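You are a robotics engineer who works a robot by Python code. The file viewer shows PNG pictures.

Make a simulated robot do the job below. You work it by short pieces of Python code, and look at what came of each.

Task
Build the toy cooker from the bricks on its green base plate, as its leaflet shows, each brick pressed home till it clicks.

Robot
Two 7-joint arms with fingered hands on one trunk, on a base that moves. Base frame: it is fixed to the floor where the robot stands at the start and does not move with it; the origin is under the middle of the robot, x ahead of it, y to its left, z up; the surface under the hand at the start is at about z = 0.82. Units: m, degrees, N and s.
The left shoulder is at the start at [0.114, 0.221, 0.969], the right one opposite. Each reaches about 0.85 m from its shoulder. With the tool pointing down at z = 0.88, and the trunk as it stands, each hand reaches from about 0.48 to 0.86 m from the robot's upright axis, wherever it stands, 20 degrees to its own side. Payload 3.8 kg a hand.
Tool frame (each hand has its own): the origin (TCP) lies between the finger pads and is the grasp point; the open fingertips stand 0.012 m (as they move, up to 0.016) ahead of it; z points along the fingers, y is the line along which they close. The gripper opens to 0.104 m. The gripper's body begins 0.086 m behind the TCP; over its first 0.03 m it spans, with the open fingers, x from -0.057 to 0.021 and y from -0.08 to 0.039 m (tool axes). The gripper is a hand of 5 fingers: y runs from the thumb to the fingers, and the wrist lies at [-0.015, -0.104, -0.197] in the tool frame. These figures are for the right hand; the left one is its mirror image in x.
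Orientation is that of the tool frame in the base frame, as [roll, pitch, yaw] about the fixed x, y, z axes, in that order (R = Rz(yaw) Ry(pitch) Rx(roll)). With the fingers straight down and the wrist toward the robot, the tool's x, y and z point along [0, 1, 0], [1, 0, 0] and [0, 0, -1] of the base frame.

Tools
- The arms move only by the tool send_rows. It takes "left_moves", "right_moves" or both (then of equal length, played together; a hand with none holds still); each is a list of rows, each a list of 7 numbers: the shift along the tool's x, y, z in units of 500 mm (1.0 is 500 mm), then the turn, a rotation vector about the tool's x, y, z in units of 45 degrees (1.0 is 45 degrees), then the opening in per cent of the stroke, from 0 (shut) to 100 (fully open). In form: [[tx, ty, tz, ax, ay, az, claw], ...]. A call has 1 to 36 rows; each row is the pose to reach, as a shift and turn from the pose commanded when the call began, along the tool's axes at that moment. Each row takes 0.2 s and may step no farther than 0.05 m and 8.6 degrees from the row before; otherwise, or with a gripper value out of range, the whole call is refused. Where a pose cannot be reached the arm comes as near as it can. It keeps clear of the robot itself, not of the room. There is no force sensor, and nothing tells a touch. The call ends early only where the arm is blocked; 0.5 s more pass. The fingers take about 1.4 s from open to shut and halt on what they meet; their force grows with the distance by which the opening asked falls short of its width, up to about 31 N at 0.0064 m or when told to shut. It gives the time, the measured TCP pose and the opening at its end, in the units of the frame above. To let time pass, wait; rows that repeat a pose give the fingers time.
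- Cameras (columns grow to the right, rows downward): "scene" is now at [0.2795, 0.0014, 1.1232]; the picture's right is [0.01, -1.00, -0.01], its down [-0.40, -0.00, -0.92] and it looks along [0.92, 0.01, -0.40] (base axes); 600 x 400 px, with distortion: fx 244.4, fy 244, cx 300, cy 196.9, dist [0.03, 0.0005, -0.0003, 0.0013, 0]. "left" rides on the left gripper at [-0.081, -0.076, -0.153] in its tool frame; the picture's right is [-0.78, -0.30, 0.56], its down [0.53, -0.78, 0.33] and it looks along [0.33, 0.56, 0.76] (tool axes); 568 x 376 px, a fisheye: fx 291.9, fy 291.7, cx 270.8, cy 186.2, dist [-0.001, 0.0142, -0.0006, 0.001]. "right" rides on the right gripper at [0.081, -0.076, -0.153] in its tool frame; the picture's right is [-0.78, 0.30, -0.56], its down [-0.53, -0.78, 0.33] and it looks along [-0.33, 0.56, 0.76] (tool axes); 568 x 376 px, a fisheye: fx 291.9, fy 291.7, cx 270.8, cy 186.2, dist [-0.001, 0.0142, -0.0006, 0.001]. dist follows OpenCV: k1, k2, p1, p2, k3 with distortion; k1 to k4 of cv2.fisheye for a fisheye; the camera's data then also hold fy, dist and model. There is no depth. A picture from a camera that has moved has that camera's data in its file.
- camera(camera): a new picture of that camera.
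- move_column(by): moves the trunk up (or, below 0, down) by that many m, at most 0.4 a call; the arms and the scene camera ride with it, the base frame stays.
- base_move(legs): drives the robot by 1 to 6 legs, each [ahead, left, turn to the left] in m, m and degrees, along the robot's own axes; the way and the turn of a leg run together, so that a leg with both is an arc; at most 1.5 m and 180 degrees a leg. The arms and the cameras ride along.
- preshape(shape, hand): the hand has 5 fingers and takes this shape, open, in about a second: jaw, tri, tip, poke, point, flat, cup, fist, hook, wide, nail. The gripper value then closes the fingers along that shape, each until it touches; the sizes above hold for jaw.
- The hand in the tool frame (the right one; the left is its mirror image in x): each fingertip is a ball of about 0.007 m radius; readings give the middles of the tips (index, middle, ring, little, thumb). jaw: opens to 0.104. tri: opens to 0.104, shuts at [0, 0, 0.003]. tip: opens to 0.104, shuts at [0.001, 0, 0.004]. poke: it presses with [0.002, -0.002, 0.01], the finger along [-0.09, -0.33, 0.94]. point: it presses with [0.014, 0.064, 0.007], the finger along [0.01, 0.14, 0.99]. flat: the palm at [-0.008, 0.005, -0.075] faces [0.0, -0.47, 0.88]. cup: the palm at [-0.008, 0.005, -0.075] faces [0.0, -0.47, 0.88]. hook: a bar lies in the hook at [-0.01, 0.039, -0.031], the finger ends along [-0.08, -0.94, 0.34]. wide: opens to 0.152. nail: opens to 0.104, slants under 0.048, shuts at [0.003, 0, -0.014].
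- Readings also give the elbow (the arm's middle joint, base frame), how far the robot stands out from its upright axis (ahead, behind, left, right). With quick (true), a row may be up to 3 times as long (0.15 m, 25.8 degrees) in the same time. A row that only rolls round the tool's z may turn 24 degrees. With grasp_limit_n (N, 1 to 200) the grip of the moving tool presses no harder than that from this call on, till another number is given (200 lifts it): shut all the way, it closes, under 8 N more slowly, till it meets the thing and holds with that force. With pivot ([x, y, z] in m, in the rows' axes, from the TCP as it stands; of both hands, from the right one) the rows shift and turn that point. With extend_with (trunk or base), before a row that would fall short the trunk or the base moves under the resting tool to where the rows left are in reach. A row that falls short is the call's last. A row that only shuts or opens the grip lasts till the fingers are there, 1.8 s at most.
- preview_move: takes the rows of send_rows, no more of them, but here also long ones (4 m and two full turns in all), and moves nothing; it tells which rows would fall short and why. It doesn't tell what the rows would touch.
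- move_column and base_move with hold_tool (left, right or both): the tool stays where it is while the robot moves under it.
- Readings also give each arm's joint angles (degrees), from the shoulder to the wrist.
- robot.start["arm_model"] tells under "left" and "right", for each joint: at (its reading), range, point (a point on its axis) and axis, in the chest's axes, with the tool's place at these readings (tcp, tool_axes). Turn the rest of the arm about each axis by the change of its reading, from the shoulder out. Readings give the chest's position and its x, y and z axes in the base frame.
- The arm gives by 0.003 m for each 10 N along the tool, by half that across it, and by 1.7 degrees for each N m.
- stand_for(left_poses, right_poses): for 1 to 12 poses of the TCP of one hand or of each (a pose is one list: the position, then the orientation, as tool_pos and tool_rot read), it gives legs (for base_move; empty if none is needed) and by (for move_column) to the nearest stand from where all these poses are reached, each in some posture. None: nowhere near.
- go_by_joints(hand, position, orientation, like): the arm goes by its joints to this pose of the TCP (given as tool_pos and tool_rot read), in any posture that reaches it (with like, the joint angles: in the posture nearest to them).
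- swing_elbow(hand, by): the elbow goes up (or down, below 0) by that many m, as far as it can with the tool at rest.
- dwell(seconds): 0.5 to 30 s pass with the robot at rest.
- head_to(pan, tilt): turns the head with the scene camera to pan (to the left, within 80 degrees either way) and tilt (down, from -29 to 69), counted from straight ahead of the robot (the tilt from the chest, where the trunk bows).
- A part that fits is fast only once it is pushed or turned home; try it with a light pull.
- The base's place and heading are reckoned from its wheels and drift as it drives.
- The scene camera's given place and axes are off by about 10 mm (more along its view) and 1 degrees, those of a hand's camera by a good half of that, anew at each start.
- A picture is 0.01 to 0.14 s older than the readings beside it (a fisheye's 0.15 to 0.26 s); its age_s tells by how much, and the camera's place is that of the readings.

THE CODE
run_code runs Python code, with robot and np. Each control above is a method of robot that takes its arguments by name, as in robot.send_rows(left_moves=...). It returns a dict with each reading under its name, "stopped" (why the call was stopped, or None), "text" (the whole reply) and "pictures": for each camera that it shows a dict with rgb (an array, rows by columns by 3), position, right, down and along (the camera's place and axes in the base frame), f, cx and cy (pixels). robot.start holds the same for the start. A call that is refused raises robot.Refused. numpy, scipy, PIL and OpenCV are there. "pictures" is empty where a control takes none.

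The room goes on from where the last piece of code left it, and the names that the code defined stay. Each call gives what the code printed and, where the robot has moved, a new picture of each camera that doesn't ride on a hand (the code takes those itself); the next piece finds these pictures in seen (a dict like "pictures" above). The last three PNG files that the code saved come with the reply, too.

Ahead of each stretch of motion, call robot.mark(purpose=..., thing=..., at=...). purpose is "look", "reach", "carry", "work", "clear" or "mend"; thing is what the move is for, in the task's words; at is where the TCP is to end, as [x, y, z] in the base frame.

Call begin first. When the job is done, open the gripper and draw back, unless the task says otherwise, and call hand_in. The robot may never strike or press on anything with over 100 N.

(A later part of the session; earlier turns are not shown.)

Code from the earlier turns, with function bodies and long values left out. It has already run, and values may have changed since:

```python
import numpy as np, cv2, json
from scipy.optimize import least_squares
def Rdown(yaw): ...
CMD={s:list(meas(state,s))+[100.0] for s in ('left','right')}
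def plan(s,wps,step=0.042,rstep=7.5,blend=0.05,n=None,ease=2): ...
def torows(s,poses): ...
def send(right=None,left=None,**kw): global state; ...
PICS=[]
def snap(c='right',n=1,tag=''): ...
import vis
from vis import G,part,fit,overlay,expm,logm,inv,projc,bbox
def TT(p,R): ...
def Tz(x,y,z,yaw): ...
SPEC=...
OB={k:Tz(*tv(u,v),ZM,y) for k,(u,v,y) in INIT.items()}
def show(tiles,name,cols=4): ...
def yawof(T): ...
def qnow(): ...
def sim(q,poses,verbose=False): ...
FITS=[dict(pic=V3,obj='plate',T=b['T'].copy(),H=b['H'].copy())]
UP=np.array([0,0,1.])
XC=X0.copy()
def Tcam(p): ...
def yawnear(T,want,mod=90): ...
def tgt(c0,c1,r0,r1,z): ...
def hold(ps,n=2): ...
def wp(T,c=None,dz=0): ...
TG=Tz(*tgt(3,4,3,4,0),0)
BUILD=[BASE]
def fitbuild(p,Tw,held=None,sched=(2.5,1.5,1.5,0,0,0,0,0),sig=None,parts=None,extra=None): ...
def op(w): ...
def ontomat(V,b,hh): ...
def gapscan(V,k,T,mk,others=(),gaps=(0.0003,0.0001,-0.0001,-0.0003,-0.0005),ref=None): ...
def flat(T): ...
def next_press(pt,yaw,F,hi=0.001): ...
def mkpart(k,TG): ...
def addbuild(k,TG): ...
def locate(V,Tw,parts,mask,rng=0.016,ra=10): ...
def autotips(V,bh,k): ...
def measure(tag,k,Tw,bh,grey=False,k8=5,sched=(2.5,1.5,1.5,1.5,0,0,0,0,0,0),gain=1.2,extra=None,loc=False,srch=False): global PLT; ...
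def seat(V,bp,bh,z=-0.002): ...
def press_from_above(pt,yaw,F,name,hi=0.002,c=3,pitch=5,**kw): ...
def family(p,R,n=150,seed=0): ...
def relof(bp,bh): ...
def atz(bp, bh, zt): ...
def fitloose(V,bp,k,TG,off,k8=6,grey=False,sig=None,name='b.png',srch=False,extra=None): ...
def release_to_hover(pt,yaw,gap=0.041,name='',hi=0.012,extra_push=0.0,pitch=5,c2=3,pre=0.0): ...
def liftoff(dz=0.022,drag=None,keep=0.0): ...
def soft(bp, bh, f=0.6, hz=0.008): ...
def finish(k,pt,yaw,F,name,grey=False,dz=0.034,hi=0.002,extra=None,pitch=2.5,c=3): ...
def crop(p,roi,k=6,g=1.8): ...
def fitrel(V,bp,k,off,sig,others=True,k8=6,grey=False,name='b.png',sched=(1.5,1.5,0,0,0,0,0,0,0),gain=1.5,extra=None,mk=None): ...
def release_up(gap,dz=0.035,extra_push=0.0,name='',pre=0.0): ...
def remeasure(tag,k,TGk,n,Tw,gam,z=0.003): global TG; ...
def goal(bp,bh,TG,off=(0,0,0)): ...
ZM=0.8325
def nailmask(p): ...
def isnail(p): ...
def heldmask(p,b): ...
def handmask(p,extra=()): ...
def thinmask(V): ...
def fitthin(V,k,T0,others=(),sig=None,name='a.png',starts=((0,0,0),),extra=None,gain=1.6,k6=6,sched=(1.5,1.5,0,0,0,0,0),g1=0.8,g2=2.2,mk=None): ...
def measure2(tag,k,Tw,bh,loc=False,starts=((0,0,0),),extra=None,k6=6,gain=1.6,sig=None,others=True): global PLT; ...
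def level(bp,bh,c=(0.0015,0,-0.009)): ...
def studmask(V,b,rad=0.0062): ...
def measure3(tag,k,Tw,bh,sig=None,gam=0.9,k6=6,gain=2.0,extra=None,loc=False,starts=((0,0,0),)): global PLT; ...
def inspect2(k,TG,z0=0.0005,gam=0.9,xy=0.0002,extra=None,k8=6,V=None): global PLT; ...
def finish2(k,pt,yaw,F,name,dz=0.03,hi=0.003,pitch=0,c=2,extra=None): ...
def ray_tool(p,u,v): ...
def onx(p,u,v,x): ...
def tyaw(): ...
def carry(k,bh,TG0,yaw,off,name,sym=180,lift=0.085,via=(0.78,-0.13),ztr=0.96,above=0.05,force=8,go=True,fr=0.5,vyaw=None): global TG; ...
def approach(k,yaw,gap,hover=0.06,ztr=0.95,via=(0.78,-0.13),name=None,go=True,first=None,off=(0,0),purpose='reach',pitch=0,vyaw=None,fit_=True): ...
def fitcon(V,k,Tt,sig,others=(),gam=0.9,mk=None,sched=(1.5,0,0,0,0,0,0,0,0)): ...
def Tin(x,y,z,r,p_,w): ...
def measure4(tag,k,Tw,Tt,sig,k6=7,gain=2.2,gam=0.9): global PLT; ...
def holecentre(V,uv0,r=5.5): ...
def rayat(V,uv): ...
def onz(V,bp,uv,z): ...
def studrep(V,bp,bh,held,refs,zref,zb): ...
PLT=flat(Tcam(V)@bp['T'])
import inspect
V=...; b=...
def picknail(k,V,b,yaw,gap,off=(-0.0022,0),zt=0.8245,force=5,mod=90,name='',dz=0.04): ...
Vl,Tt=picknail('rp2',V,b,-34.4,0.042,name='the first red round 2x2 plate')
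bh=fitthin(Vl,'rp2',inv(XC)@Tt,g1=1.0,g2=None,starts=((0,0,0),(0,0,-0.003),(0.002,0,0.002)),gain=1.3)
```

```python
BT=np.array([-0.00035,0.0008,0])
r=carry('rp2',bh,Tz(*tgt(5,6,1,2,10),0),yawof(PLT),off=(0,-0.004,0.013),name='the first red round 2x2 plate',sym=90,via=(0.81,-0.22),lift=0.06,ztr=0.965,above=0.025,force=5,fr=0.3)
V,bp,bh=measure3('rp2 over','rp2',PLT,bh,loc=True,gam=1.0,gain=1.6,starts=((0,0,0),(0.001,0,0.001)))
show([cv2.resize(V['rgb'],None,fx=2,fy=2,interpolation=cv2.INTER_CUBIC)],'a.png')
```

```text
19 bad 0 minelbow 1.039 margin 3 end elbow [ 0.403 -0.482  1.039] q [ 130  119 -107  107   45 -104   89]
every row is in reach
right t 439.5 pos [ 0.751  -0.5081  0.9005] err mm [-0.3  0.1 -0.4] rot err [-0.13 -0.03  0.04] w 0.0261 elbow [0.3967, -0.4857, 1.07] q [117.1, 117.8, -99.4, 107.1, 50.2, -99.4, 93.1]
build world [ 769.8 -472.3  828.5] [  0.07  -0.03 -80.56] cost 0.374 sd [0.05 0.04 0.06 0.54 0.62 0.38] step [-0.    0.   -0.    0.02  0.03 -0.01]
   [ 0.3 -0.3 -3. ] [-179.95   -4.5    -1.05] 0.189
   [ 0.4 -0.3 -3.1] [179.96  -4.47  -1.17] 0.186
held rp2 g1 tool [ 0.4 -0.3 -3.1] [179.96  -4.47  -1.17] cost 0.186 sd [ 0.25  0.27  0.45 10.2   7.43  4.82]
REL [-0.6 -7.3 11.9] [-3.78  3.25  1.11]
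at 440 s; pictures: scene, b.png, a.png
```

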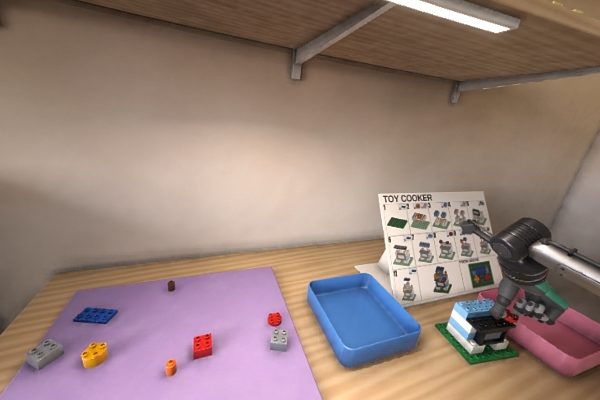

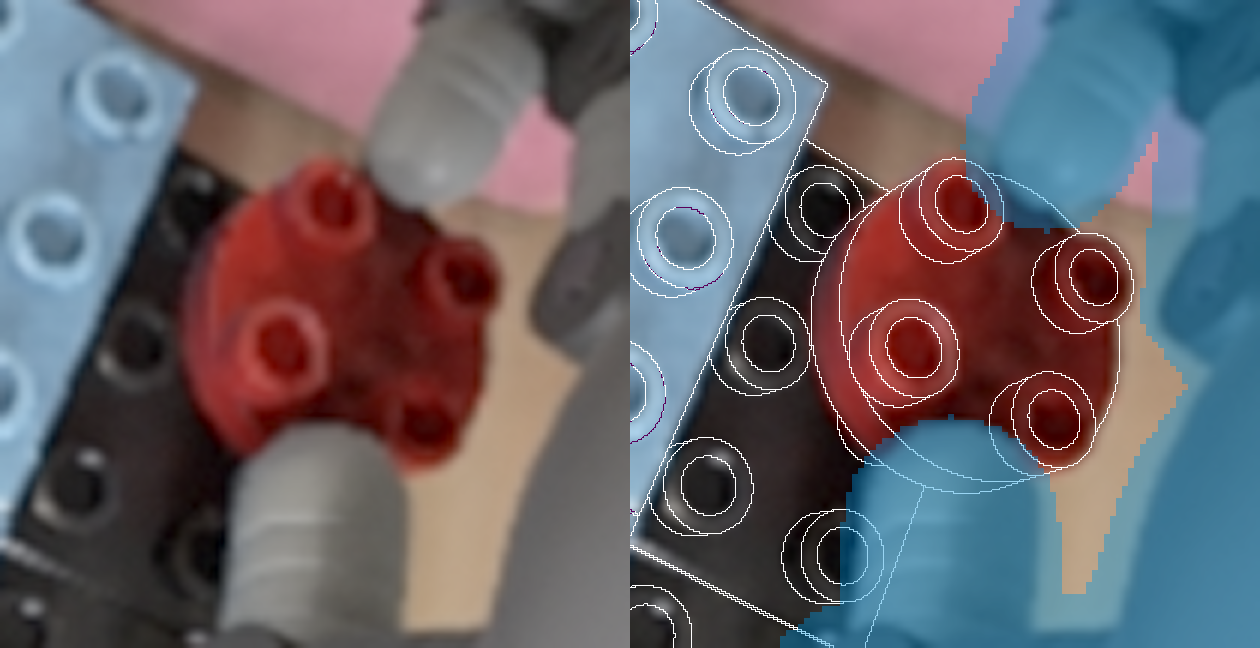

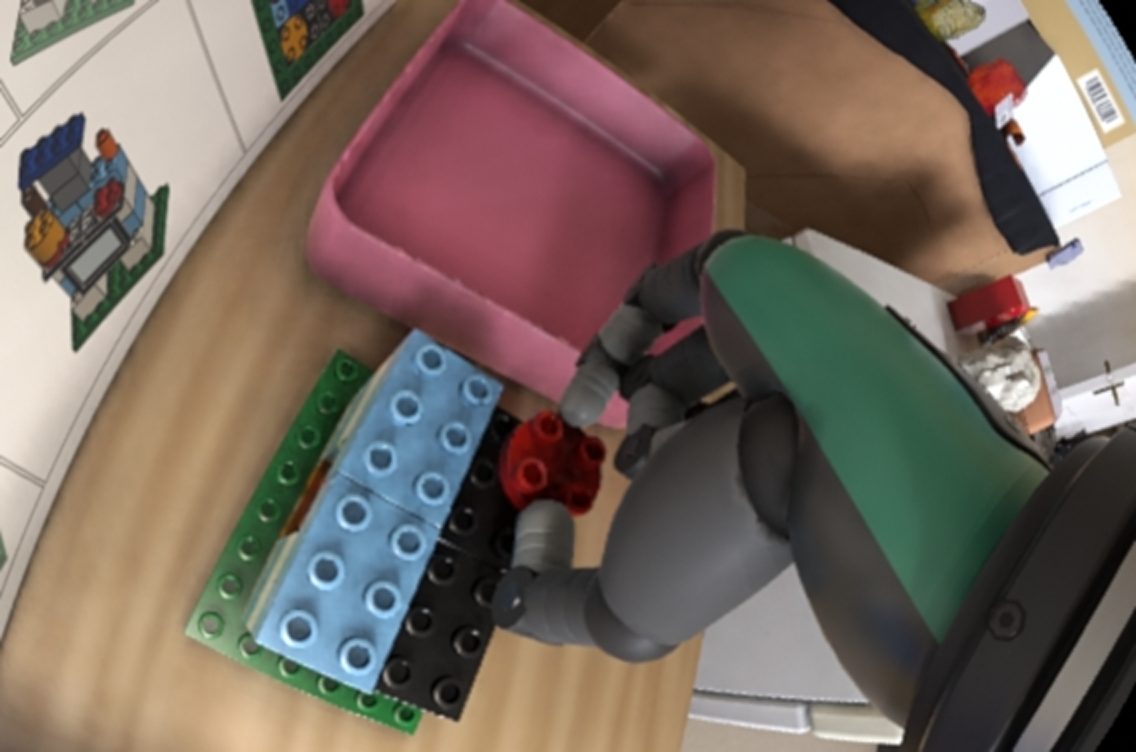

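```python
Tg=goal(bp,bh,TG,(0,-0.001,0.0058));Tp=goal(bp,bh,TG,(0,-0.003,0.008));Tw=Tcam(V)@bp['T'];c=0
ps=hold(plan('right',[wp(Tp,c)],step=0.006,rstep=3,ease=1)+[(Tg[:3,3],Tg[:3,:3],c)])
print(robot.preview_move(right_moves=torows('right',ps))['text'].split('\n')[0])
send(ps)
V,bp,bh=measure3('rp2 near','rp2',Tw,bh,gam=1.0,gain=1.6,starts=((0,0,0),(0.001,0,0.001)));print(V['tips'][[0,4]])
```

```text
every row is in reach
right t 440.8 pos [ 0.7575 -0.5097  0.8952] err mm [-0.1 -0.9  0.5] rot err [-0.07  0.13  0.01] w 0.0259 elbow [0.3933, -0.488, 1.072] q [116.4, 118.7, -101.1, 109.5, 46.6, -96.7, 98.1]
build world [ 767.  -474.1  827.7] [ -0.06  -0.06 -80.58] cost 0.412 sd [0.06 0.05 0.06 0.61 0.77 0.44] step [ 0.03  0.    0.01  0.01 -0.28  0.05]
   [ 1.3 -0.7 -4. ] [-179.99   -4.09   -1.88] 0.233
   [ 1.3 -0.7 -4. ] [179.81  -3.97  -2.08] 0.233
held rp2 g1 tool [ 1.3 -0.7 -4. ] [-179.99   -4.09   -1.88] cost 0.233 sd [ 0.28  0.3   0.49 11.85  8.82  5.71]
REL [0.4 0.1 7.5] [0.25 0.09 0.71]
[[ 0.0035  0.0182 -0.0126]
 [ 0.0006 -0.0228 -0.0152]]
at 441 s; pictures: scene, b.png
```

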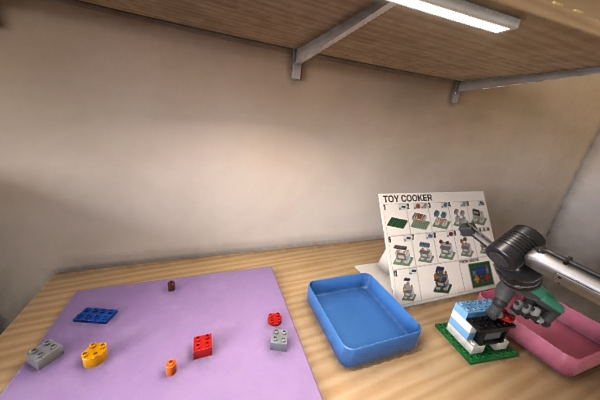

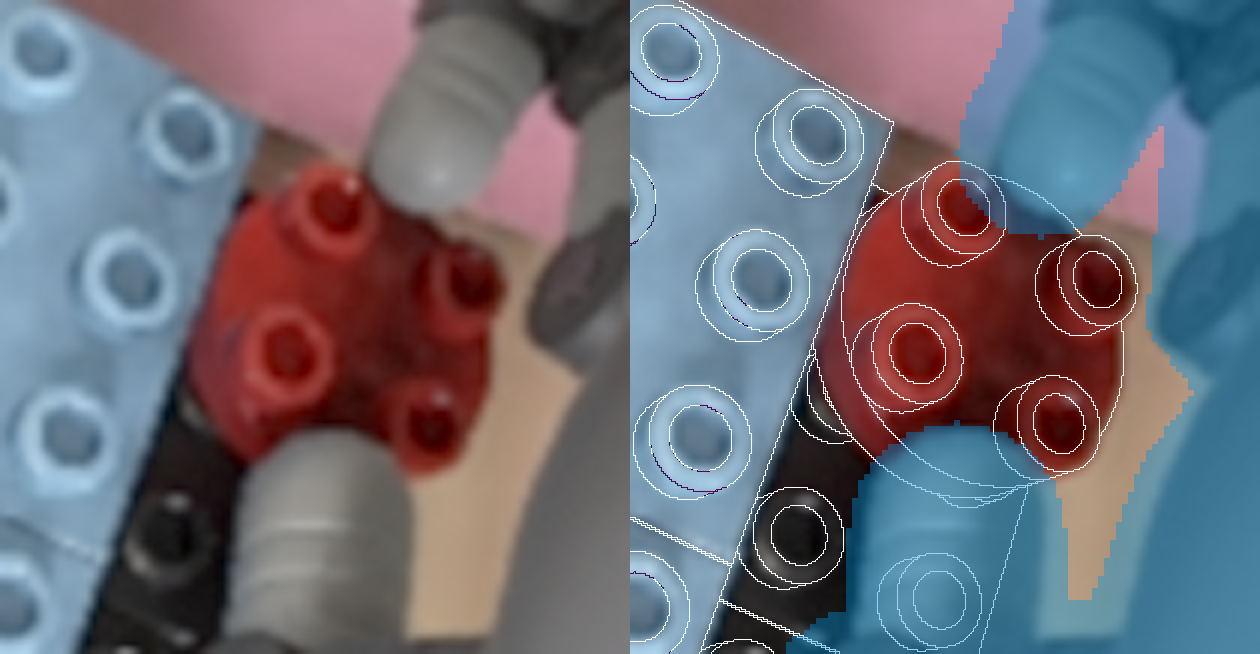

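```python
bh2=dict(bh);Tt=XC@bh['T'];Tt[:3,3]=[0.0010,-0.0005,-0.0035];bh2['T']=inv(XC)@Tt
robot.mark(purpose='work',thing='set the first red round 2x2 plate on its studs',at=[float(x) for x in goal(bp,bh2,TG,(0,0,0))[:3,3]])
Tw=seat(V,bp,bh2,z=0.0)
V,bp,bh=measure3('rp2 seat','rp2',Tw,bh2,gam=1.0,gain=1.6,starts=((0,0,0),(0,0,-0.002)));print(V['tips'][[0,4]])
```

```text
right t 442.7 pos [ 0.7572 -0.5075  0.8892] err mm [-0.2  1.5  1.4] rot err [ 0.1  -0.4   0.31] w 0.0257 elbow [0.3939, -0.4868, 1.0668] q [116.1, 118.6, -101.9, 109.5, 46.5, -96.1, 99.3]
build world [ 768.7 -471.8  828.8] [  0.02  -0.05 -80.62] cost 0.368 sd [0.06 0.04 0.05 0.54 0.71 0.41] step [-0.02 -0.   -0.   -0.06  0.31 -0.02]
   [ 0.9 -0.3 -3.6] [179.47  -3.96  -1.72] 0.192
   [ 0.9 -0.3 -3.6] [179.44  -3.95  -1.68] 0.189
held rp2 g1 tool [ 0.9 -0.3 -3.6] [179.44  -3.95  -1.68] cost 0.189 sd [ 0.34  0.34  0.59 10.61  8.46  5.15]
REL [ 0.8 -0.4  1.8] [ 0.46 -0.51  0.12]
[[ 0.0033  0.0193 -0.0143]
 [ 0.0002 -0.0215 -0.0147]]
at 443 s; pictures: scene, b.png
```

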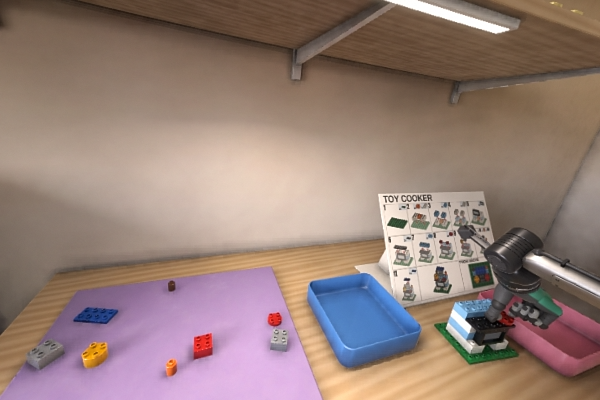

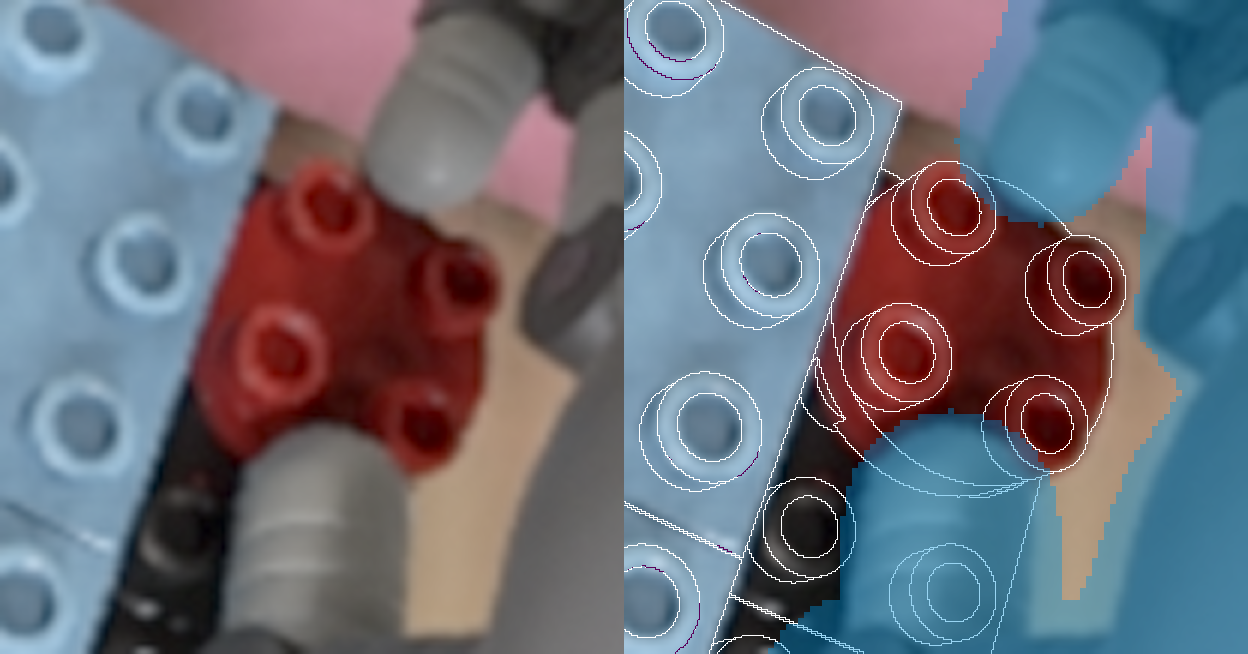

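```python
CONT=-0.007;pt=tgt(5,6,1,2,11)+[0,-0.0025,0]
r=release_to_hover(pt,-90,gap=0.040,name='the first red round 2x2 plate',pitch=0,c2=2,hi=0.014)
V,bp,b=inspect2('rp2',TG,z0=0.0025,gam=1.0,xy=0.0006);print(V['tips'][[0,4]])
```

```text
right t 446.4 pos [ 0.7547 -0.5073  0.9096] err mm [-0.9 -0.9 -0.8] rot err [-0.2  -0.03  0.12] w 0.0131 elbow [0.4087, -0.4836, 1.0721] q [115.8, 116.5, -98.0, 108.2, 48.1, -101.4, 93.8]
build world [ 769.6 -472.5  828.7] [  0.17  -0.08 -80.64] cost 0.380 sd [0.05 0.05 0.07 0.61 0.7  0.45] step [-0.01  0.01  0.    0.04  0.12 -0.01]
REL rp2 [ 0.4 -0.4  2.4] [-0.78 -0.29  0.04] cost 0.300 sd [ 0.33  0.36  0.63 13.98 15.3   4.2 ] tool [ 3.1  1.5 16.3] [179.61  -0.79   0.22]
corner gaps mm [([48.0, -32.0], 2.7), ([16.0, -32.0], 2.5), ([48.0, -0.0], 2.3), ([16.0, -0.0], 2.1)]
[[ 0.0034  0.0107 -0.013 ]
 [ 0.0026 -0.0167 -0.015 ]]
at 447 s; pictures: scene, b.png
```

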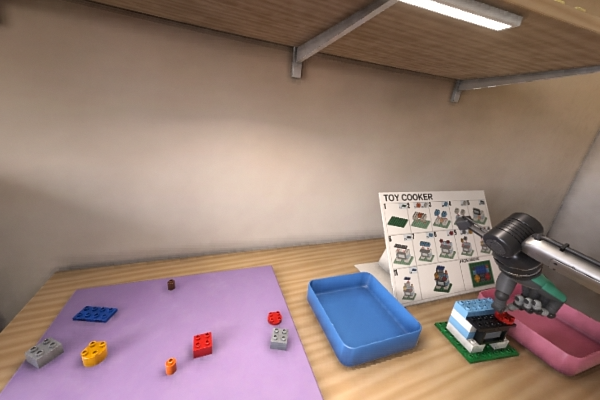

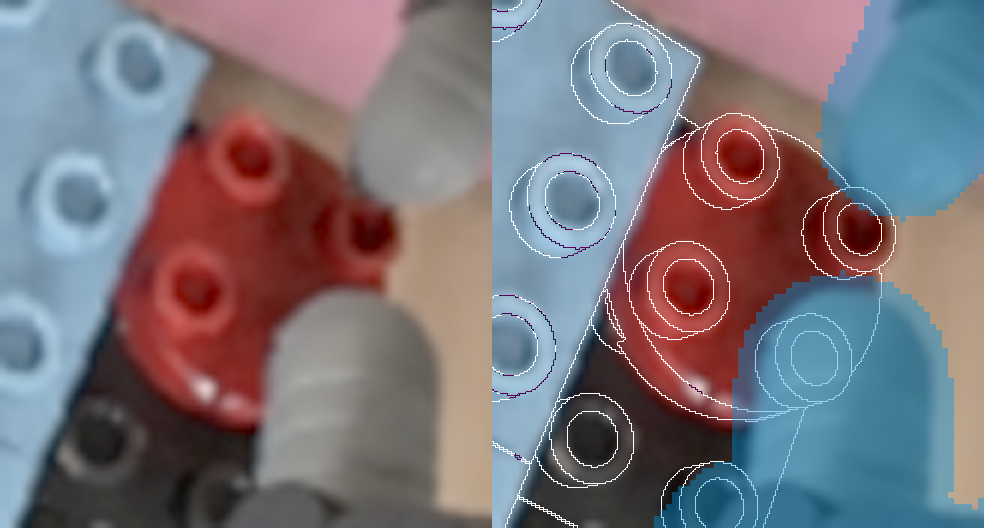

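```python
V,bp,b=finish2('rp2',pt,-90,38,'the first red round 2x2 plate',dz=0.026);print(V['tips'][[0,4]])
```

```text
right t 448.6 pos [ 0.7574 -0.5071  0.8921] err mm [ 0.8 -0.   7.2] rot err [-0.41 -0.57  0.04] w 0.0047 elbow [0.4049, -0.4823, 1.0722] q [114.6, 116.4, -100.5, 107.9, 47.5, -98.1, 96.2]
press: tcp over nominal contact mm [ 0.8 -0.  -4.2] [[0.004, 0.0069, -0.0168], [-0.0091, -0.0034, -0.0477], [0.0027, -0.0081, -0.0169]]
right t 450.4 pos [ 0.7576 -0.5058  0.9187] err mm [0.2 1.3 0.6] rot err [-0.08 -0.11  0.04] w 0.002 elbow [0.4093, -0.4849, 1.0714] q [116.6, 115.8, -97.4, 107.6, 48.1, -102.5, 92.9]
build world [ 769.  -472.8  827.6] [ -0.09  -0.22 -80.63] cost 0.385 sd [0.06 0.05 0.08 0.66 0.76 0.48] step [-0.01  0.    0.    0.05  0.14 -0.05]
REL rp2 [-0.  -0.   0.2] [-0.65  2.26  0.05] cost 0.291 sd [ 0.17  0.18  0.38 11.35 15.23  4.4 ] tool [ 1.1  0.5 26.4] [-177.96   -0.73    0.17]
corner gaps mm [([48.0, -32.0], -0.2), ([16.0, -32.0], 1.1), ([48.0, -0.0], -0.6), ([16.0, -0.0], 0.7)]
[[ 0.0033  0.0071 -0.0134]
 [ 0.0032 -0.0091 -0.0152]]
at 450 s; pictures: scene, b.png
```

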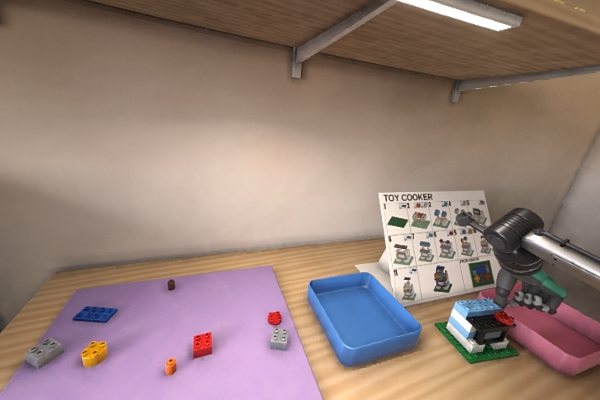

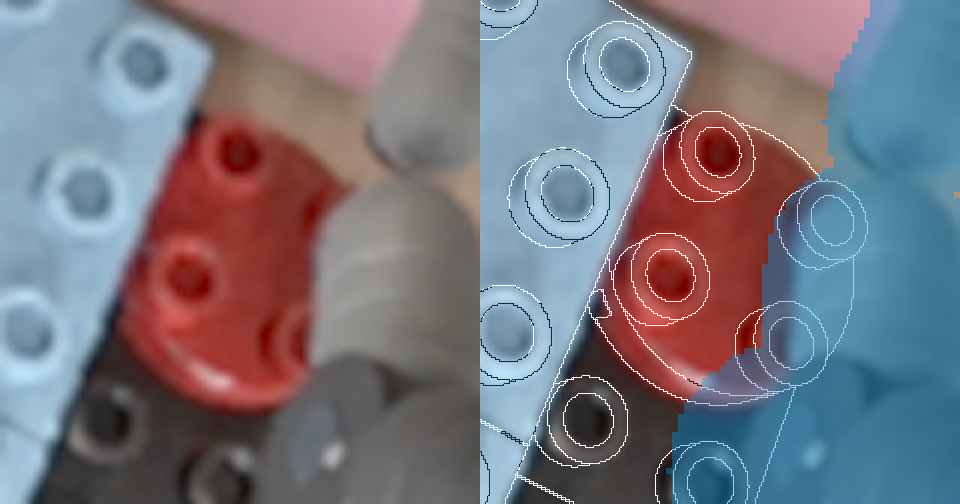

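```python
zr=lambda z:z*G['hp']+G['hs']
print('lb refs');studrep(V,bp,b,[],[(6,3),(5,3),(4,3),(6,4),(5,4)],zr(12),0)
print('red');studrep(V,bp,b,[(6,2),(5,2)],[],zr(11),0)
Vp=[p for p in PICS if p['tag']=='rp2 insp'][0]
for sg in (0.004,):
    b1=fitrel(V,bp,'rp2',(0,0,0),[0.0002,0.0002,0.003,sg,sg,0.005],mk=thinmask(V),sched=(1.5,0,0,0,0,0,0),gain=1.8,k8=8)
```

```text
lb refs
   ref 6 3 [-0.1  -0.11] [234.8 208.6]
   ref 5 3 [-0.06 -0.11] [225.3 230.1]
   ref 4 3 [-0.23 -0.26] [215.3 253.6]
   ref 6 4 [-0.22  0.02] [213.3 195.2]
   ref 5 4 [-0.07 -0.07] [202.8 216.6]
red
   held 6 2 [ 0.44 -0.15] per mm lower [ 0.52 -0.39] [250.7 222.9]
   held 5 2 [ 0.11 -0.26] per mm lower [ 0.42 -0.39] [242.3 244.3]
REL rp2 [0.2 0.1 0.3] [-0.    0.18  0.05] cost 0.286 sd [0.14 0.16 0.36 3.82 3.89 4.43] tool [ 1.2  0.7 26.3] [179.95  -0.08   0.19]
at 450 s; pictures: b.png
```

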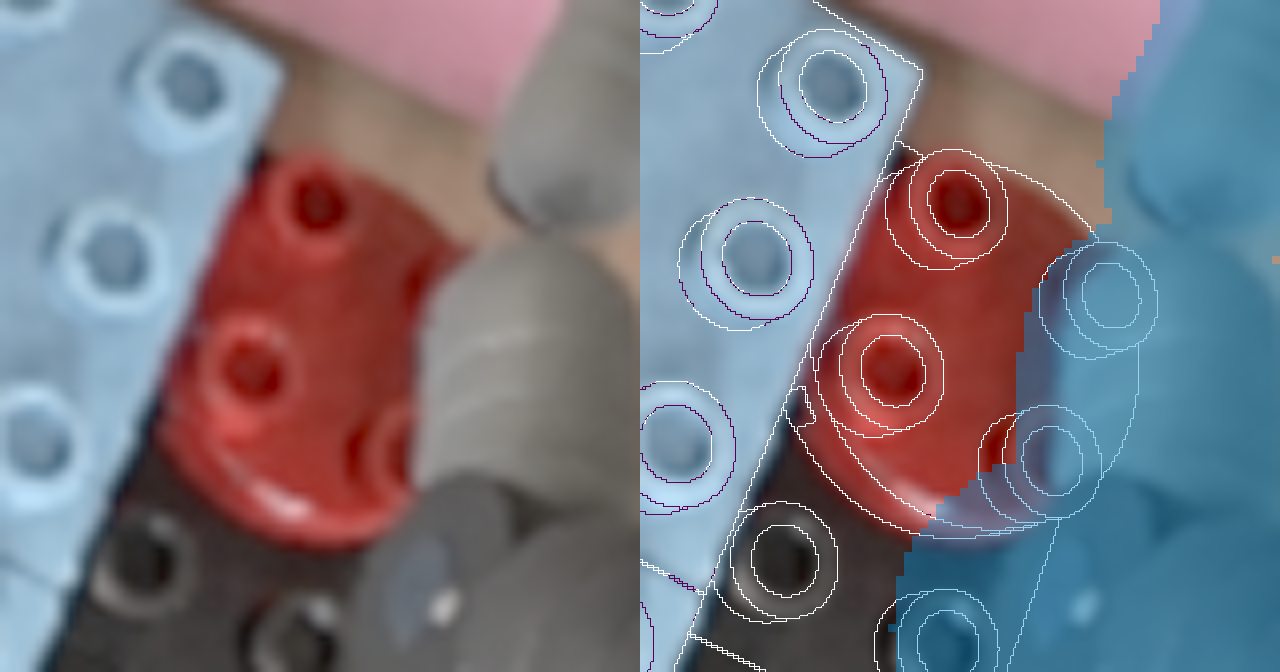

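```python
CONT=-0.011
V,bp,b=finish2('rp2',pt,-90,40,'the first red round 2x2 plate',dz=0.026,hi=0.001);print(V['tips'][[0,4]])
studrep(V,bp,b,[(6,2),(5,2)],[],zr(11),0);studrep(V,bp,b,[],[(6,3),(5,3)],zr(12),0)
```

```text
right t 452.7 pos [ 0.7558 -0.5075  0.8926] err mm [-0.1 -0.2 13.4] rot err [-0.53 -1.1   0.02] w 0.0049 elbow [0.404, -0.4853, 1.0706] q [114.8, 116.7, -100.9, 108.0, 47.1, -97.8, 96.4]
press: tcp over nominal contact mm [-0.1 -0.2  1.4] [[0.0043, 0.0074, -0.015], [-0.009, -0.0044, -0.0472], [0.0035, -0.0083, -0.0162]]
right t 454.4 pos [ 0.7574 -0.5076  0.92  ] err mm [ 1.6 -0.1  1.4] rot err [-0.07 -0.21  0.13] w 0.0041 elbow [0.4087, -0.4866, 1.0704] q [117.0, 116.1, -97.6, 107.8, 47.9, -102.6, 92.6]
build world [ 768.  -473.1  827.4] [ -0.02  -0.15 -80.66] cost 0.384 sd [0.06 0.05 0.08 0.65 0.75 0.45] step [-0.    0.    0.    0.01  0.01  0.  ]
REL rp2 [-0.  -0.  -0.5] [ 0.6   1.29 -0.04] cost 0.303 sd [ 0.17  0.17  0.35 10.61 13.87  4.3 ] tool [ 2.8  0.2 27.3] [-178.89    0.45    0.23]
corner gaps mm [([48.0, -32.0], -1.0), ([16.0, -32.0], -0.3), ([48.0, -0.0], -0.7), ([16.0, -0.0], 0.1)]
[[ 0.0037  0.0094 -0.013 ]
 [ 0.0021 -0.0091 -0.0152]]
   held 6 2 [-0.1  -0.26] per mm lower [ 0.51 -0.38] [248.1 222.9]
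   held 5 2 [-0.36 -0.22] per mm lower [ 0.41 -0.38] [239.4 244.2]
   ref 6 3 [ 0.04 -0.28] [232.4 207.7]
   ref 5 3 [-0.04 -0.22] [222.7 229.3]
at 454 s; pictures: scene, b.png
```

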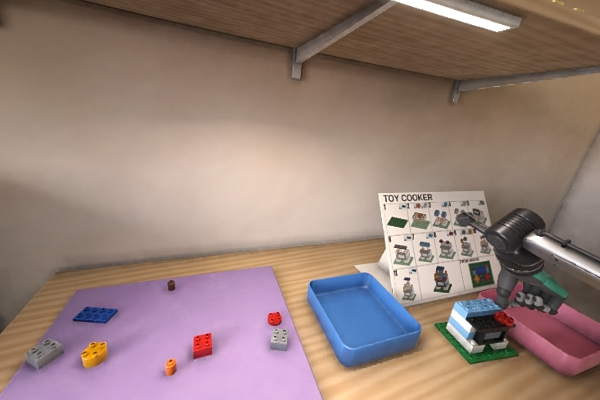

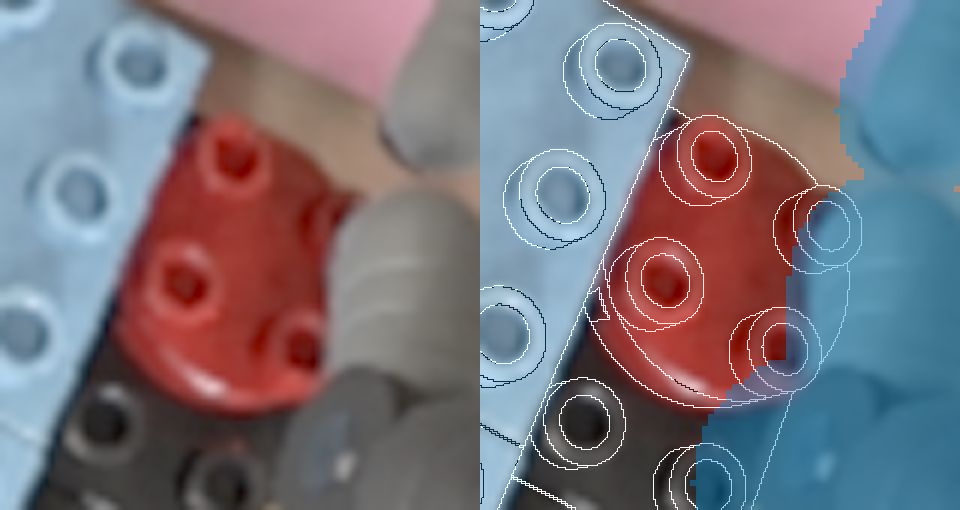

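```python
addbuild('rp2',TG);PLT[2,3]=0.8277
print([(i,p['tag']) for i,p in enumerate(PICS)][40:])
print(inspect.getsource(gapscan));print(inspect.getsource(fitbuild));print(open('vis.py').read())
```

```text
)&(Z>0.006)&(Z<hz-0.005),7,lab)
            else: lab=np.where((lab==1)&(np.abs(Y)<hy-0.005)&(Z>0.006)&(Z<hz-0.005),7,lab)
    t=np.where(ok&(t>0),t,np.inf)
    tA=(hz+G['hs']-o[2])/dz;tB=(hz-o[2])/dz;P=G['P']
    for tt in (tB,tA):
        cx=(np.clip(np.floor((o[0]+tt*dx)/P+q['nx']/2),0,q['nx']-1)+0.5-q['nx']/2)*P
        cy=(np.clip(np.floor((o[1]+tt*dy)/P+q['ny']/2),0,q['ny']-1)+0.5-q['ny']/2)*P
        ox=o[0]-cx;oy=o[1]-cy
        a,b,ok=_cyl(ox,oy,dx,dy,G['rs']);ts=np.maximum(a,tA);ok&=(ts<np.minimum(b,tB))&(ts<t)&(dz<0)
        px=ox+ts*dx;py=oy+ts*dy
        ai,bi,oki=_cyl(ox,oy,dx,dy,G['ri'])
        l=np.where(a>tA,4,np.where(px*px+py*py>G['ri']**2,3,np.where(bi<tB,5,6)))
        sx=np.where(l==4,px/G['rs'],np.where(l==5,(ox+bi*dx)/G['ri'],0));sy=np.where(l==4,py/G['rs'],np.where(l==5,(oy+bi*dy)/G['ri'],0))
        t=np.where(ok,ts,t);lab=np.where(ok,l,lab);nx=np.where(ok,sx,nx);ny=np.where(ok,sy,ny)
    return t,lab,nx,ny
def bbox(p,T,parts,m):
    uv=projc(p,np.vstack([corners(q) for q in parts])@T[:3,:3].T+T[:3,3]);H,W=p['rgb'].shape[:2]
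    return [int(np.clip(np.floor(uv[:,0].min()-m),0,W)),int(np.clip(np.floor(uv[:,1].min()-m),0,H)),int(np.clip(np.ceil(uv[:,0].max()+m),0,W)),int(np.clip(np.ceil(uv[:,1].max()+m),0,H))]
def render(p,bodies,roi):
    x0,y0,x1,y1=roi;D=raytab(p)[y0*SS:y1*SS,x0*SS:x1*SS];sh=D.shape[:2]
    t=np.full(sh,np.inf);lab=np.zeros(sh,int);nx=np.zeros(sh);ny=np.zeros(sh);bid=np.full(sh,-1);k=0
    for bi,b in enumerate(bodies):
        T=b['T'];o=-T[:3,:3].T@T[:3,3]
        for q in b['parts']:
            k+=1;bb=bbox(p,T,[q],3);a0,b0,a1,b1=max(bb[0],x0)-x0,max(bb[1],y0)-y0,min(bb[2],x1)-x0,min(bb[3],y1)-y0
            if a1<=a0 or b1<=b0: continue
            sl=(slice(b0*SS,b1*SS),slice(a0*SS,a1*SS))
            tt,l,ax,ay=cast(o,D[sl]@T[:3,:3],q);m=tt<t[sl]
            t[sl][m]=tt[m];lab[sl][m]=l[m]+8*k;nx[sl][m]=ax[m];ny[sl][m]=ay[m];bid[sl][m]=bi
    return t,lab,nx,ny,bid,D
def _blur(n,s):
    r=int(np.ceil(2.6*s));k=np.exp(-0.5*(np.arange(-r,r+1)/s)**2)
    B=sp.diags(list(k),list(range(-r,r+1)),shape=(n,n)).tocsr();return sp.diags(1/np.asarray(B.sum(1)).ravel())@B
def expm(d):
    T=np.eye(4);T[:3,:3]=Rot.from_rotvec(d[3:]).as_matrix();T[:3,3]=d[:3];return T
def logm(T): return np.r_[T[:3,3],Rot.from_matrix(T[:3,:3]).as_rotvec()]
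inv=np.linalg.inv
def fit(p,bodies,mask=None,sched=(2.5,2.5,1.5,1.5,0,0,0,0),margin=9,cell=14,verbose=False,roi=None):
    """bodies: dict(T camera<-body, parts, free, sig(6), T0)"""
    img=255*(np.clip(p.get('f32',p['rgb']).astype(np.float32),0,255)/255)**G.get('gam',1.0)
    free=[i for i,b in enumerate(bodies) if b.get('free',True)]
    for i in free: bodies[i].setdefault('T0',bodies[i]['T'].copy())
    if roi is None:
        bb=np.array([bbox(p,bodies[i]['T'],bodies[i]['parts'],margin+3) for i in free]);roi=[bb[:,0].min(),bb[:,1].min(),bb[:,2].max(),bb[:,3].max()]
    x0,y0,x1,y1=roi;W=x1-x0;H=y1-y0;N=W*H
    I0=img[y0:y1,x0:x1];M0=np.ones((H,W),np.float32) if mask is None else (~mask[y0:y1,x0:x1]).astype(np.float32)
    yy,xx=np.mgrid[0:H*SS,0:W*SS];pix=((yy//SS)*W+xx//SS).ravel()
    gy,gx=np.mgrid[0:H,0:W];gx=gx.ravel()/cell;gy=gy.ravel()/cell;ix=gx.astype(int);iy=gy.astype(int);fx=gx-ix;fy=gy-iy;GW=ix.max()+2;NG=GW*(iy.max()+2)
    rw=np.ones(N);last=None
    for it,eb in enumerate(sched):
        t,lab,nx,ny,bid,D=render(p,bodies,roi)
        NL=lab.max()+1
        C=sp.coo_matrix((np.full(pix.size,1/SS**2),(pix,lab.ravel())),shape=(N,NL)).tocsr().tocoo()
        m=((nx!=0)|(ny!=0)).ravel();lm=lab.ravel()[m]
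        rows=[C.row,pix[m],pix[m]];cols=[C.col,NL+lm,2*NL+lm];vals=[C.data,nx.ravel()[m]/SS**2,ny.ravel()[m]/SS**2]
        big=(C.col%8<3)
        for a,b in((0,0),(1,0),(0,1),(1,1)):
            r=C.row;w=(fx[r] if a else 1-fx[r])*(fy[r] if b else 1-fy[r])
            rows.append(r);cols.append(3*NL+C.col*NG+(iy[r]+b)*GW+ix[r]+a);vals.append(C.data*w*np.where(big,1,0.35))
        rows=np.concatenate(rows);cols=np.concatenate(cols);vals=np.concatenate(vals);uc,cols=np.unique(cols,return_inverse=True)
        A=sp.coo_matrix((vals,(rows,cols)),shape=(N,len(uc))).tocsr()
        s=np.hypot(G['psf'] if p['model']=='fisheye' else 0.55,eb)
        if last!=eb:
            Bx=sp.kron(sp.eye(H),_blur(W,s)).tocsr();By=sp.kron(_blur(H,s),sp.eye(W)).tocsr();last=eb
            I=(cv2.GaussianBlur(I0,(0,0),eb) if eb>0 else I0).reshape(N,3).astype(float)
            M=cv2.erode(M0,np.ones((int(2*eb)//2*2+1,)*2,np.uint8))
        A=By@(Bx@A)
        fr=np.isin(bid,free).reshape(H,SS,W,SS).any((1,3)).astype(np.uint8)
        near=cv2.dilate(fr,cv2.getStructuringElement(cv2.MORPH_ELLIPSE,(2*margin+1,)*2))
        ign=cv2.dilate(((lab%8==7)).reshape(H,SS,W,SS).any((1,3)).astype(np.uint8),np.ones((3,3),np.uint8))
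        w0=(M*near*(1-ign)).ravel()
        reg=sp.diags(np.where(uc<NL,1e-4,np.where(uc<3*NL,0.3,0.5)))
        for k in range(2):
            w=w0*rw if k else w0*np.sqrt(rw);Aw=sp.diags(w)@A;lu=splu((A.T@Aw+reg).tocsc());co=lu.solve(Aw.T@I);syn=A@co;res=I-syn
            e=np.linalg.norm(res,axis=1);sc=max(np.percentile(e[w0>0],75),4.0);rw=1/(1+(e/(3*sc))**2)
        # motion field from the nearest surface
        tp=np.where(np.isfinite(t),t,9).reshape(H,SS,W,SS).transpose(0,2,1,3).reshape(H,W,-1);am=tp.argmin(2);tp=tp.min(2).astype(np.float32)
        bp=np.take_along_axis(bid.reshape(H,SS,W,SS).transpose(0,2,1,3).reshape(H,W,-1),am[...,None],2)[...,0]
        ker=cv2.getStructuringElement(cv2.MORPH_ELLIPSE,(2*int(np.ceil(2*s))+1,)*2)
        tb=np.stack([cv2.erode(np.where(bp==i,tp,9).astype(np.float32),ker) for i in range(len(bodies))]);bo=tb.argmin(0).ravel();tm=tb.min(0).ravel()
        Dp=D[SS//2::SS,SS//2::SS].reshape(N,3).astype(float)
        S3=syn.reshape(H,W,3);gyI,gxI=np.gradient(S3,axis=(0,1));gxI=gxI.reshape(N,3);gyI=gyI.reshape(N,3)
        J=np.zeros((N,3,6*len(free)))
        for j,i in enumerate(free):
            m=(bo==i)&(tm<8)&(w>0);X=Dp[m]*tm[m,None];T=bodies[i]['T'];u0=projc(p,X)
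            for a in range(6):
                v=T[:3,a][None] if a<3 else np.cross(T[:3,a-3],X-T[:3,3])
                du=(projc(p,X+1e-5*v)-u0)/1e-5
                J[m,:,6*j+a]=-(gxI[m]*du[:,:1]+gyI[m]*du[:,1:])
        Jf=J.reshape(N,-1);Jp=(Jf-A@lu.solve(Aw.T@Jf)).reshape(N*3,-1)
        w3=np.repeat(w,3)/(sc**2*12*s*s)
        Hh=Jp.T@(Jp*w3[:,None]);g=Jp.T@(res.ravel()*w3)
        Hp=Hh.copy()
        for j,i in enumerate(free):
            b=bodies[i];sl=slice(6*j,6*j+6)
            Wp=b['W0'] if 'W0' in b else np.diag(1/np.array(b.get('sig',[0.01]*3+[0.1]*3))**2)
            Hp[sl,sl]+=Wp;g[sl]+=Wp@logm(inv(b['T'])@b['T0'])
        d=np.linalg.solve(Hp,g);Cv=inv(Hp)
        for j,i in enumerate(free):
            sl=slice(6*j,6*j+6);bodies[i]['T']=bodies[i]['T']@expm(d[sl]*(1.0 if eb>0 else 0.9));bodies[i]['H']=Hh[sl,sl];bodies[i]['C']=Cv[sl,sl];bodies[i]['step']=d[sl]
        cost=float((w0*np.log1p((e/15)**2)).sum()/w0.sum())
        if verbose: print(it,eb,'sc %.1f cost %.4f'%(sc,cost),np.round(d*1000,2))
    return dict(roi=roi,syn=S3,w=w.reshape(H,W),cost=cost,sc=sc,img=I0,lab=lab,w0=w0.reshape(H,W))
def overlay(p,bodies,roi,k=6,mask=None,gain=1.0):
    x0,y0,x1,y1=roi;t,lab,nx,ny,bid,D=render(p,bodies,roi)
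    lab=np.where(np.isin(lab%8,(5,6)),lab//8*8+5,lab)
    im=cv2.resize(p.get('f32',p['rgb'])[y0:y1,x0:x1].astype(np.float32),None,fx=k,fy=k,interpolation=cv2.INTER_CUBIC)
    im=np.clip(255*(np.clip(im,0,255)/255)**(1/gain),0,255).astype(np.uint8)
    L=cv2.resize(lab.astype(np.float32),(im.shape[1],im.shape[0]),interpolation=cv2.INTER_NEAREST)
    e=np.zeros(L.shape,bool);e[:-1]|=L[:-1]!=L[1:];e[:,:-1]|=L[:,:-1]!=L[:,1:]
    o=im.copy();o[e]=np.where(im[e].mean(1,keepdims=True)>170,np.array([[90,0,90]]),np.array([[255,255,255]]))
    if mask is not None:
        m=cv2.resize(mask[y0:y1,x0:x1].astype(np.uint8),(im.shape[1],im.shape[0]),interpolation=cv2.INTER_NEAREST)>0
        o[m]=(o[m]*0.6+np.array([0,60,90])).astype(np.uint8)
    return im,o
at 454 s; pictures: none, as the robot has not moved
```

```python
from scipy.ndimage import map_coordinates
import io,contextlib
NAMES=['base','orange','w4b','w4c','lb1','lb2','w3a','w3b','win','bk1','bk2','lb3','lb4','rp2']
def holes(V,T,parts,mask):
    g=np.log(np.clip(V['f32'].mean(2),3,None));out=[];an=np.linspace(0,2*np.pi,20,endpoint=False);circ=np.c_[np.cos(an),np.sin(an),0*an]
    roi=bbox(V,T,parts,4);lab=vis.render(V,[dict(T=T,parts=parts)],roi)[1]
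    pj=lambda X:projc(V,X@T[:3,:3].T+T[:3,3])
    for i,q in enumerate(parts):
        for a in range(q['nx']):
            for c_ in range(q['ny']):
                X=np.array(q['pos'])+[(a+.5-q['nx']/2)*G['P'],(c_+.5-q['ny']/2)*G['P'],q['h']*G['hp']+G['hs']]
                u=pj(X+circ*0.0040)
                if u[:,0].min()<roi[0]+3 or u[:,1].min()<roi[1]+3 or u[:,0].max()>roi[2]-4 or u[:,1].max()>roi[3]-4: continue
                l=lab[((u[:,1]-roi[1]+.5)*3).astype(int),((u[:,0]-roi[0]+.5)*3).astype(int)]
                if not np.all(l==8*(i+1)+3) or mask[np.round(u[:,1]).astype(int),np.round(u[:,0]).astype(int)].any(): continue
                ui=np.vstack([pj(X+circ*r_) for r_ in (0.0016,0.0022)]);uo=np.vstack([pj(X+circ*r_) for r_ in (0.0035,0.0039)])
                def sc(d): return map_coordinates(g,(ui+d)[:,::-1].T,order=1).mean()-map_coordinates(g,(uo+d)[:,::-1].T,order=1).mean()
                gr=[(sc(np.array([x,y])),x,y) for x in np.arange(-2,2.1,.5) for y in np.arange(-2,2.1,.5)];m=min(gr)
                gr=[(sc(np.array([x,y])),x,y) for x in m[1]+np.arange(-.5,.51,.1) for y in m[2]+np.arange(-.5,.51,.1)];m=min(gr)
                out.append((i,X,pj(X[None])[0]+m[1:],-m[0]))
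    return out
def heights(idx,n,Tw0=None,showim=None,ref=0,minc=0.05):
    V=PICS[idx];parts=BUILD[:n];mk=thinmask(V) if isnail(V) else heldmask(V,None)
    with contextlib.redirect_stdout(io.StringIO()):
        Tw=locate(V,PLT if Tw0 is None else Tw0,parts,mk,rng=0.02,ra=12);bp,_,_=fitbuild(V,Tw,None,parts=parts,sched=(2.5,2.5,1.5,1.5,0,0,0,0))
    H=[h for h in holes(V,bp['T'],parts,mk) if h[3]>minc];ids=sorted({h[0] for h in H});ref=ref if ref in ids else ids[0];fr=[i for i in ids if i!=ref]
    X=np.array([h[1] for h in H]);U=np.array([h[2] for h in H]);I=np.array([h[0] for h in H])
    def f(x):
        T=bp['T']@expm(x[:6]*1e-3);Y=X.copy()
        for j,i in enumerate(fr):Y[I==i,2]+=x[6+j]*1e-3
        return np.r_[(projc(V,Y@T[:3,:3].T+T[:3,3])-U).ravel()/0.2,x[3:5]/5]
    s=least_squares(f,np.zeros(6+len(fr)),loss='soft_l1');C=inv(s.jac.T@s.jac)
    print(idx,V['tag'],'yaw',round(float(np.degrees(np.arctan2(V['tool'][1][1,1],V['tool'][1][0,1])))),'ref',NAMES[ref],(I==ref).sum(),'|',' '.join('%s(%d) %.2f±%.2f'%(NAMES[i],(I==i).sum(),s.x[6+j],np.sqrt(C[6+j,6+j])) for j,i in enumerate(fr)),'rms %.2f'%(np.sqrt(np.mean(s.fun[:-2]**2))*0.2))
    return V,bp,H
for idx,n in ((149,13),(152,13),(153,13),(154,13),(157,14),(156,14)): o=heights(idx,n)
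```

```text
149 lb4  yaw 10 ref base 13 | bk1(6) -0.98±0.52 bk2(6) -0.98±0.40 lb3(1) -1.31±0.48 lb4(4) -1.63±0.51 rms 0.14
152 rp2 over yaw -81 ref base 8 | bk1(5) -1.17±0.54 bk2(4) -1.58±0.47 lb3(6) -1.27±0.49 lb4(6) -0.91±0.58 rms 0.54
153 rp2 near yaw -82 ref base 12 | bk1(4) -1.46±0.34 bk2(4) -1.44±0.35 lb3(6) -1.49±0.29 lb4(6) -1.33±0.40 rms 0.78
154 rp2 seat yaw -82 ref base 8 | bk1(4) -0.83±0.59 bk2(3) -2.08±0.54 lb3(6) -0.79±0.53 lb4(6) -0.43±0.64 rms 0.92
157 rp2 insp yaw -81 ref base 13 | bk1(6) -1.02±0.34 bk2(1) -1.42±0.41 lb3(6) -1.17±0.34 lb4(6) -0.95±0.46 rp2(2) -1.31±0.34 rms 0.20
156 rp2 insp yaw -81 ref base 13 | bk1(6) -0.92±0.34 bk2(1) -1.19±0.40 lb3(6) -0.97±0.33 lb4(6) -0.72±0.43 rp2(2) -0.63±0.35 rms 0.23
at 454 s; pictures: none, as the robot has not moved
```

```python
P0=Tz(0.757,-0.467,0.8277,-73.5)
for idx,n in ((21,2),(22,2),(23,2),(24,2),(25,2),(43,2),(48,3),(49,3),(50,3),(53,3),(56,4),(57,4),(58,4),(61,4),(64,5),(65,5),(68,5),(81,6),(84,6),(88,7),(91,7),(95,8),(98,8),(102,9),(114,9),(135,11),(138,11),(142,12)):
    try: o=heights(idx,n,P0 if idx<80 else Tz(0.762,-0.471,0.8277,-77))
    except Exception as e: print(idx,'ERR',e)
```

```text
21 orange pre top press yaw 18 ref base 32 | orange(1) 2.39±0.33 rms 0.17
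22 orange top pressed yaw 18 ref base 31 |  rms 0.11
23 orange top pressed2 yaw 18 ref base 31 |  rms 0.09
24 orange top pressed3 yaw 18 ref base 31 |  rms 0.09
25 orange done yaw 18 ref base 30 | orange(4) -0.72±0.20 rms 0.11
43 w4b over yaw -73 ref base 24 | orange(4) -0.55±0.36 rms 0.82
48 w4b top1 yaw -71 ref base 21 | orange(4) -0.46±0.17 rms 0.13
49 w4b look yaw -71 ref base 24 | orange(4) -0.64±0.23 w4b(2) -1.34±0.31 rms 0.17
50 w4b look2 yaw -77 ref base 25 | orange(4) -0.61±0.27 w4b(5) -0.57±0.21 rms 0.11
53 w4c over yaw -79 ref base 14 | orange(4) 0.40±0.39 w4b(6) 0.39±0.29 rms 1.19
56 w4c released yaw -77 ref base 13 | orange(2) -0.18±0.30 w4b(3) -0.51±0.31 w4c(4) 3.81±0.42 rms 0.49
57 chk yaw -77 ref base 13 | orange(2) -0.15±0.31 w4b(3) -0.52±0.31 w4c(4) 3.81±0.42 rms 0.49
58 w4c  yaw -76 ref base 13 | orange(4) -0.56±0.21 w4b(4) -0.84±0.22 w4c(5) -0.42±0.23 rms 0.15
61 lb1 over yaw -78 ref base 12 | orange(3) -0.97±0.27 w4b(2) 1.18±1.02 w4c(8) -0.87±0.23 rms 0.61
64 lb1  yaw -76 ref base 14 | orange(4) -0.48±0.25 w4c(8) -0.64±0.24 lb1(3) 2.68±0.29 rms 0.16
65 lb1  yaw -76 ref base 16 | orange(4) -0.61±0.29 w4c(8) -0.59±0.26 lb1(4) -0.69±0.29 rms 0.14
68 lb2 over yaw -79 ref base 13 | orange(2) -0.62±0.32 w4c(3) -2.39±0.36 lb1(1) -0.45±0.25 rms 1.03
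81 lb2  yaw -77 ref base 13 | orange(1) -0.71±0.44 lb1(2) -1.47±0.31 lb2(3) -0.67±0.40 rms 0.16
84 w3a over yaw -80 ref base 13 | orange(4) -0.97±0.29 lb1(4) -2.32±0.44 lb2(6) -1.30±0.40 rms 0.82
88 w3a  yaw -81 ref base 15 | orange(4) -0.89±0.34 lb2(6) -0.65±0.38 w3a(4) -0.81±0.35 rms 0.20
91 w3b over yaw -82 ref base 14 | orange(1) -0.93±0.58 lb2(3) 2.65±0.42 w3a(2) -1.00±0.28 rms 0.99
95 w3b  yaw -81 ref base 13 | orange(2) -3.62±3.60 w3a(2) -0.76±0.35 w3b(5) -0.57±0.48 rms 0.42
98 win over yaw 9 ref base 14 | w4c(2) 3.03±2.57 w3a(1) -0.35±0.30 w3b(6) -0.94±0.29 rms 0.58
102 win placed yaw 9 ref base 13 | orange(2) -0.28±0.42 w4c(1) -1.58±0.76 w3a(2) -1.02±0.30 w3b(6) -1.25±0.32 win(3) -0.89±0.41 rms 0.14
114 bk1 over yaw 9 ref base 9 | orange(2) 2.87±0.44 w4c(1) -1.22±0.53 w3b(6) -1.11±0.46 win(1) 2.98±0.70 rms 1.24
135 bk2 insp yaw 9 ref base 13 | orange(1) -1.13±0.80 w3a(2) -0.42±0.38 w3b(4) -0.98±0.37 bk1(6) -0.71±0.48 bk2(4) -0.58±0.41 rms 0.30
138 lb3 over yaw 8 ref base 13 | orange(1) -0.24±0.50 w3a(2) -2.56±0.54 w3b(4) -1.32±0.41 bk1(6) -0.77±0.55 bk2(5) -0.94±0.36 rms 0.59
142 lb3  yaw 9 ref base 13 | w3b(4) -1.68±0.43 bk1(6) -1.32±0.56 bk2(6) -1.35±0.43 lb3(5) -1.56±0.39 rms 0.25
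at 454 s; pictures: none, as the robot has not moved
```

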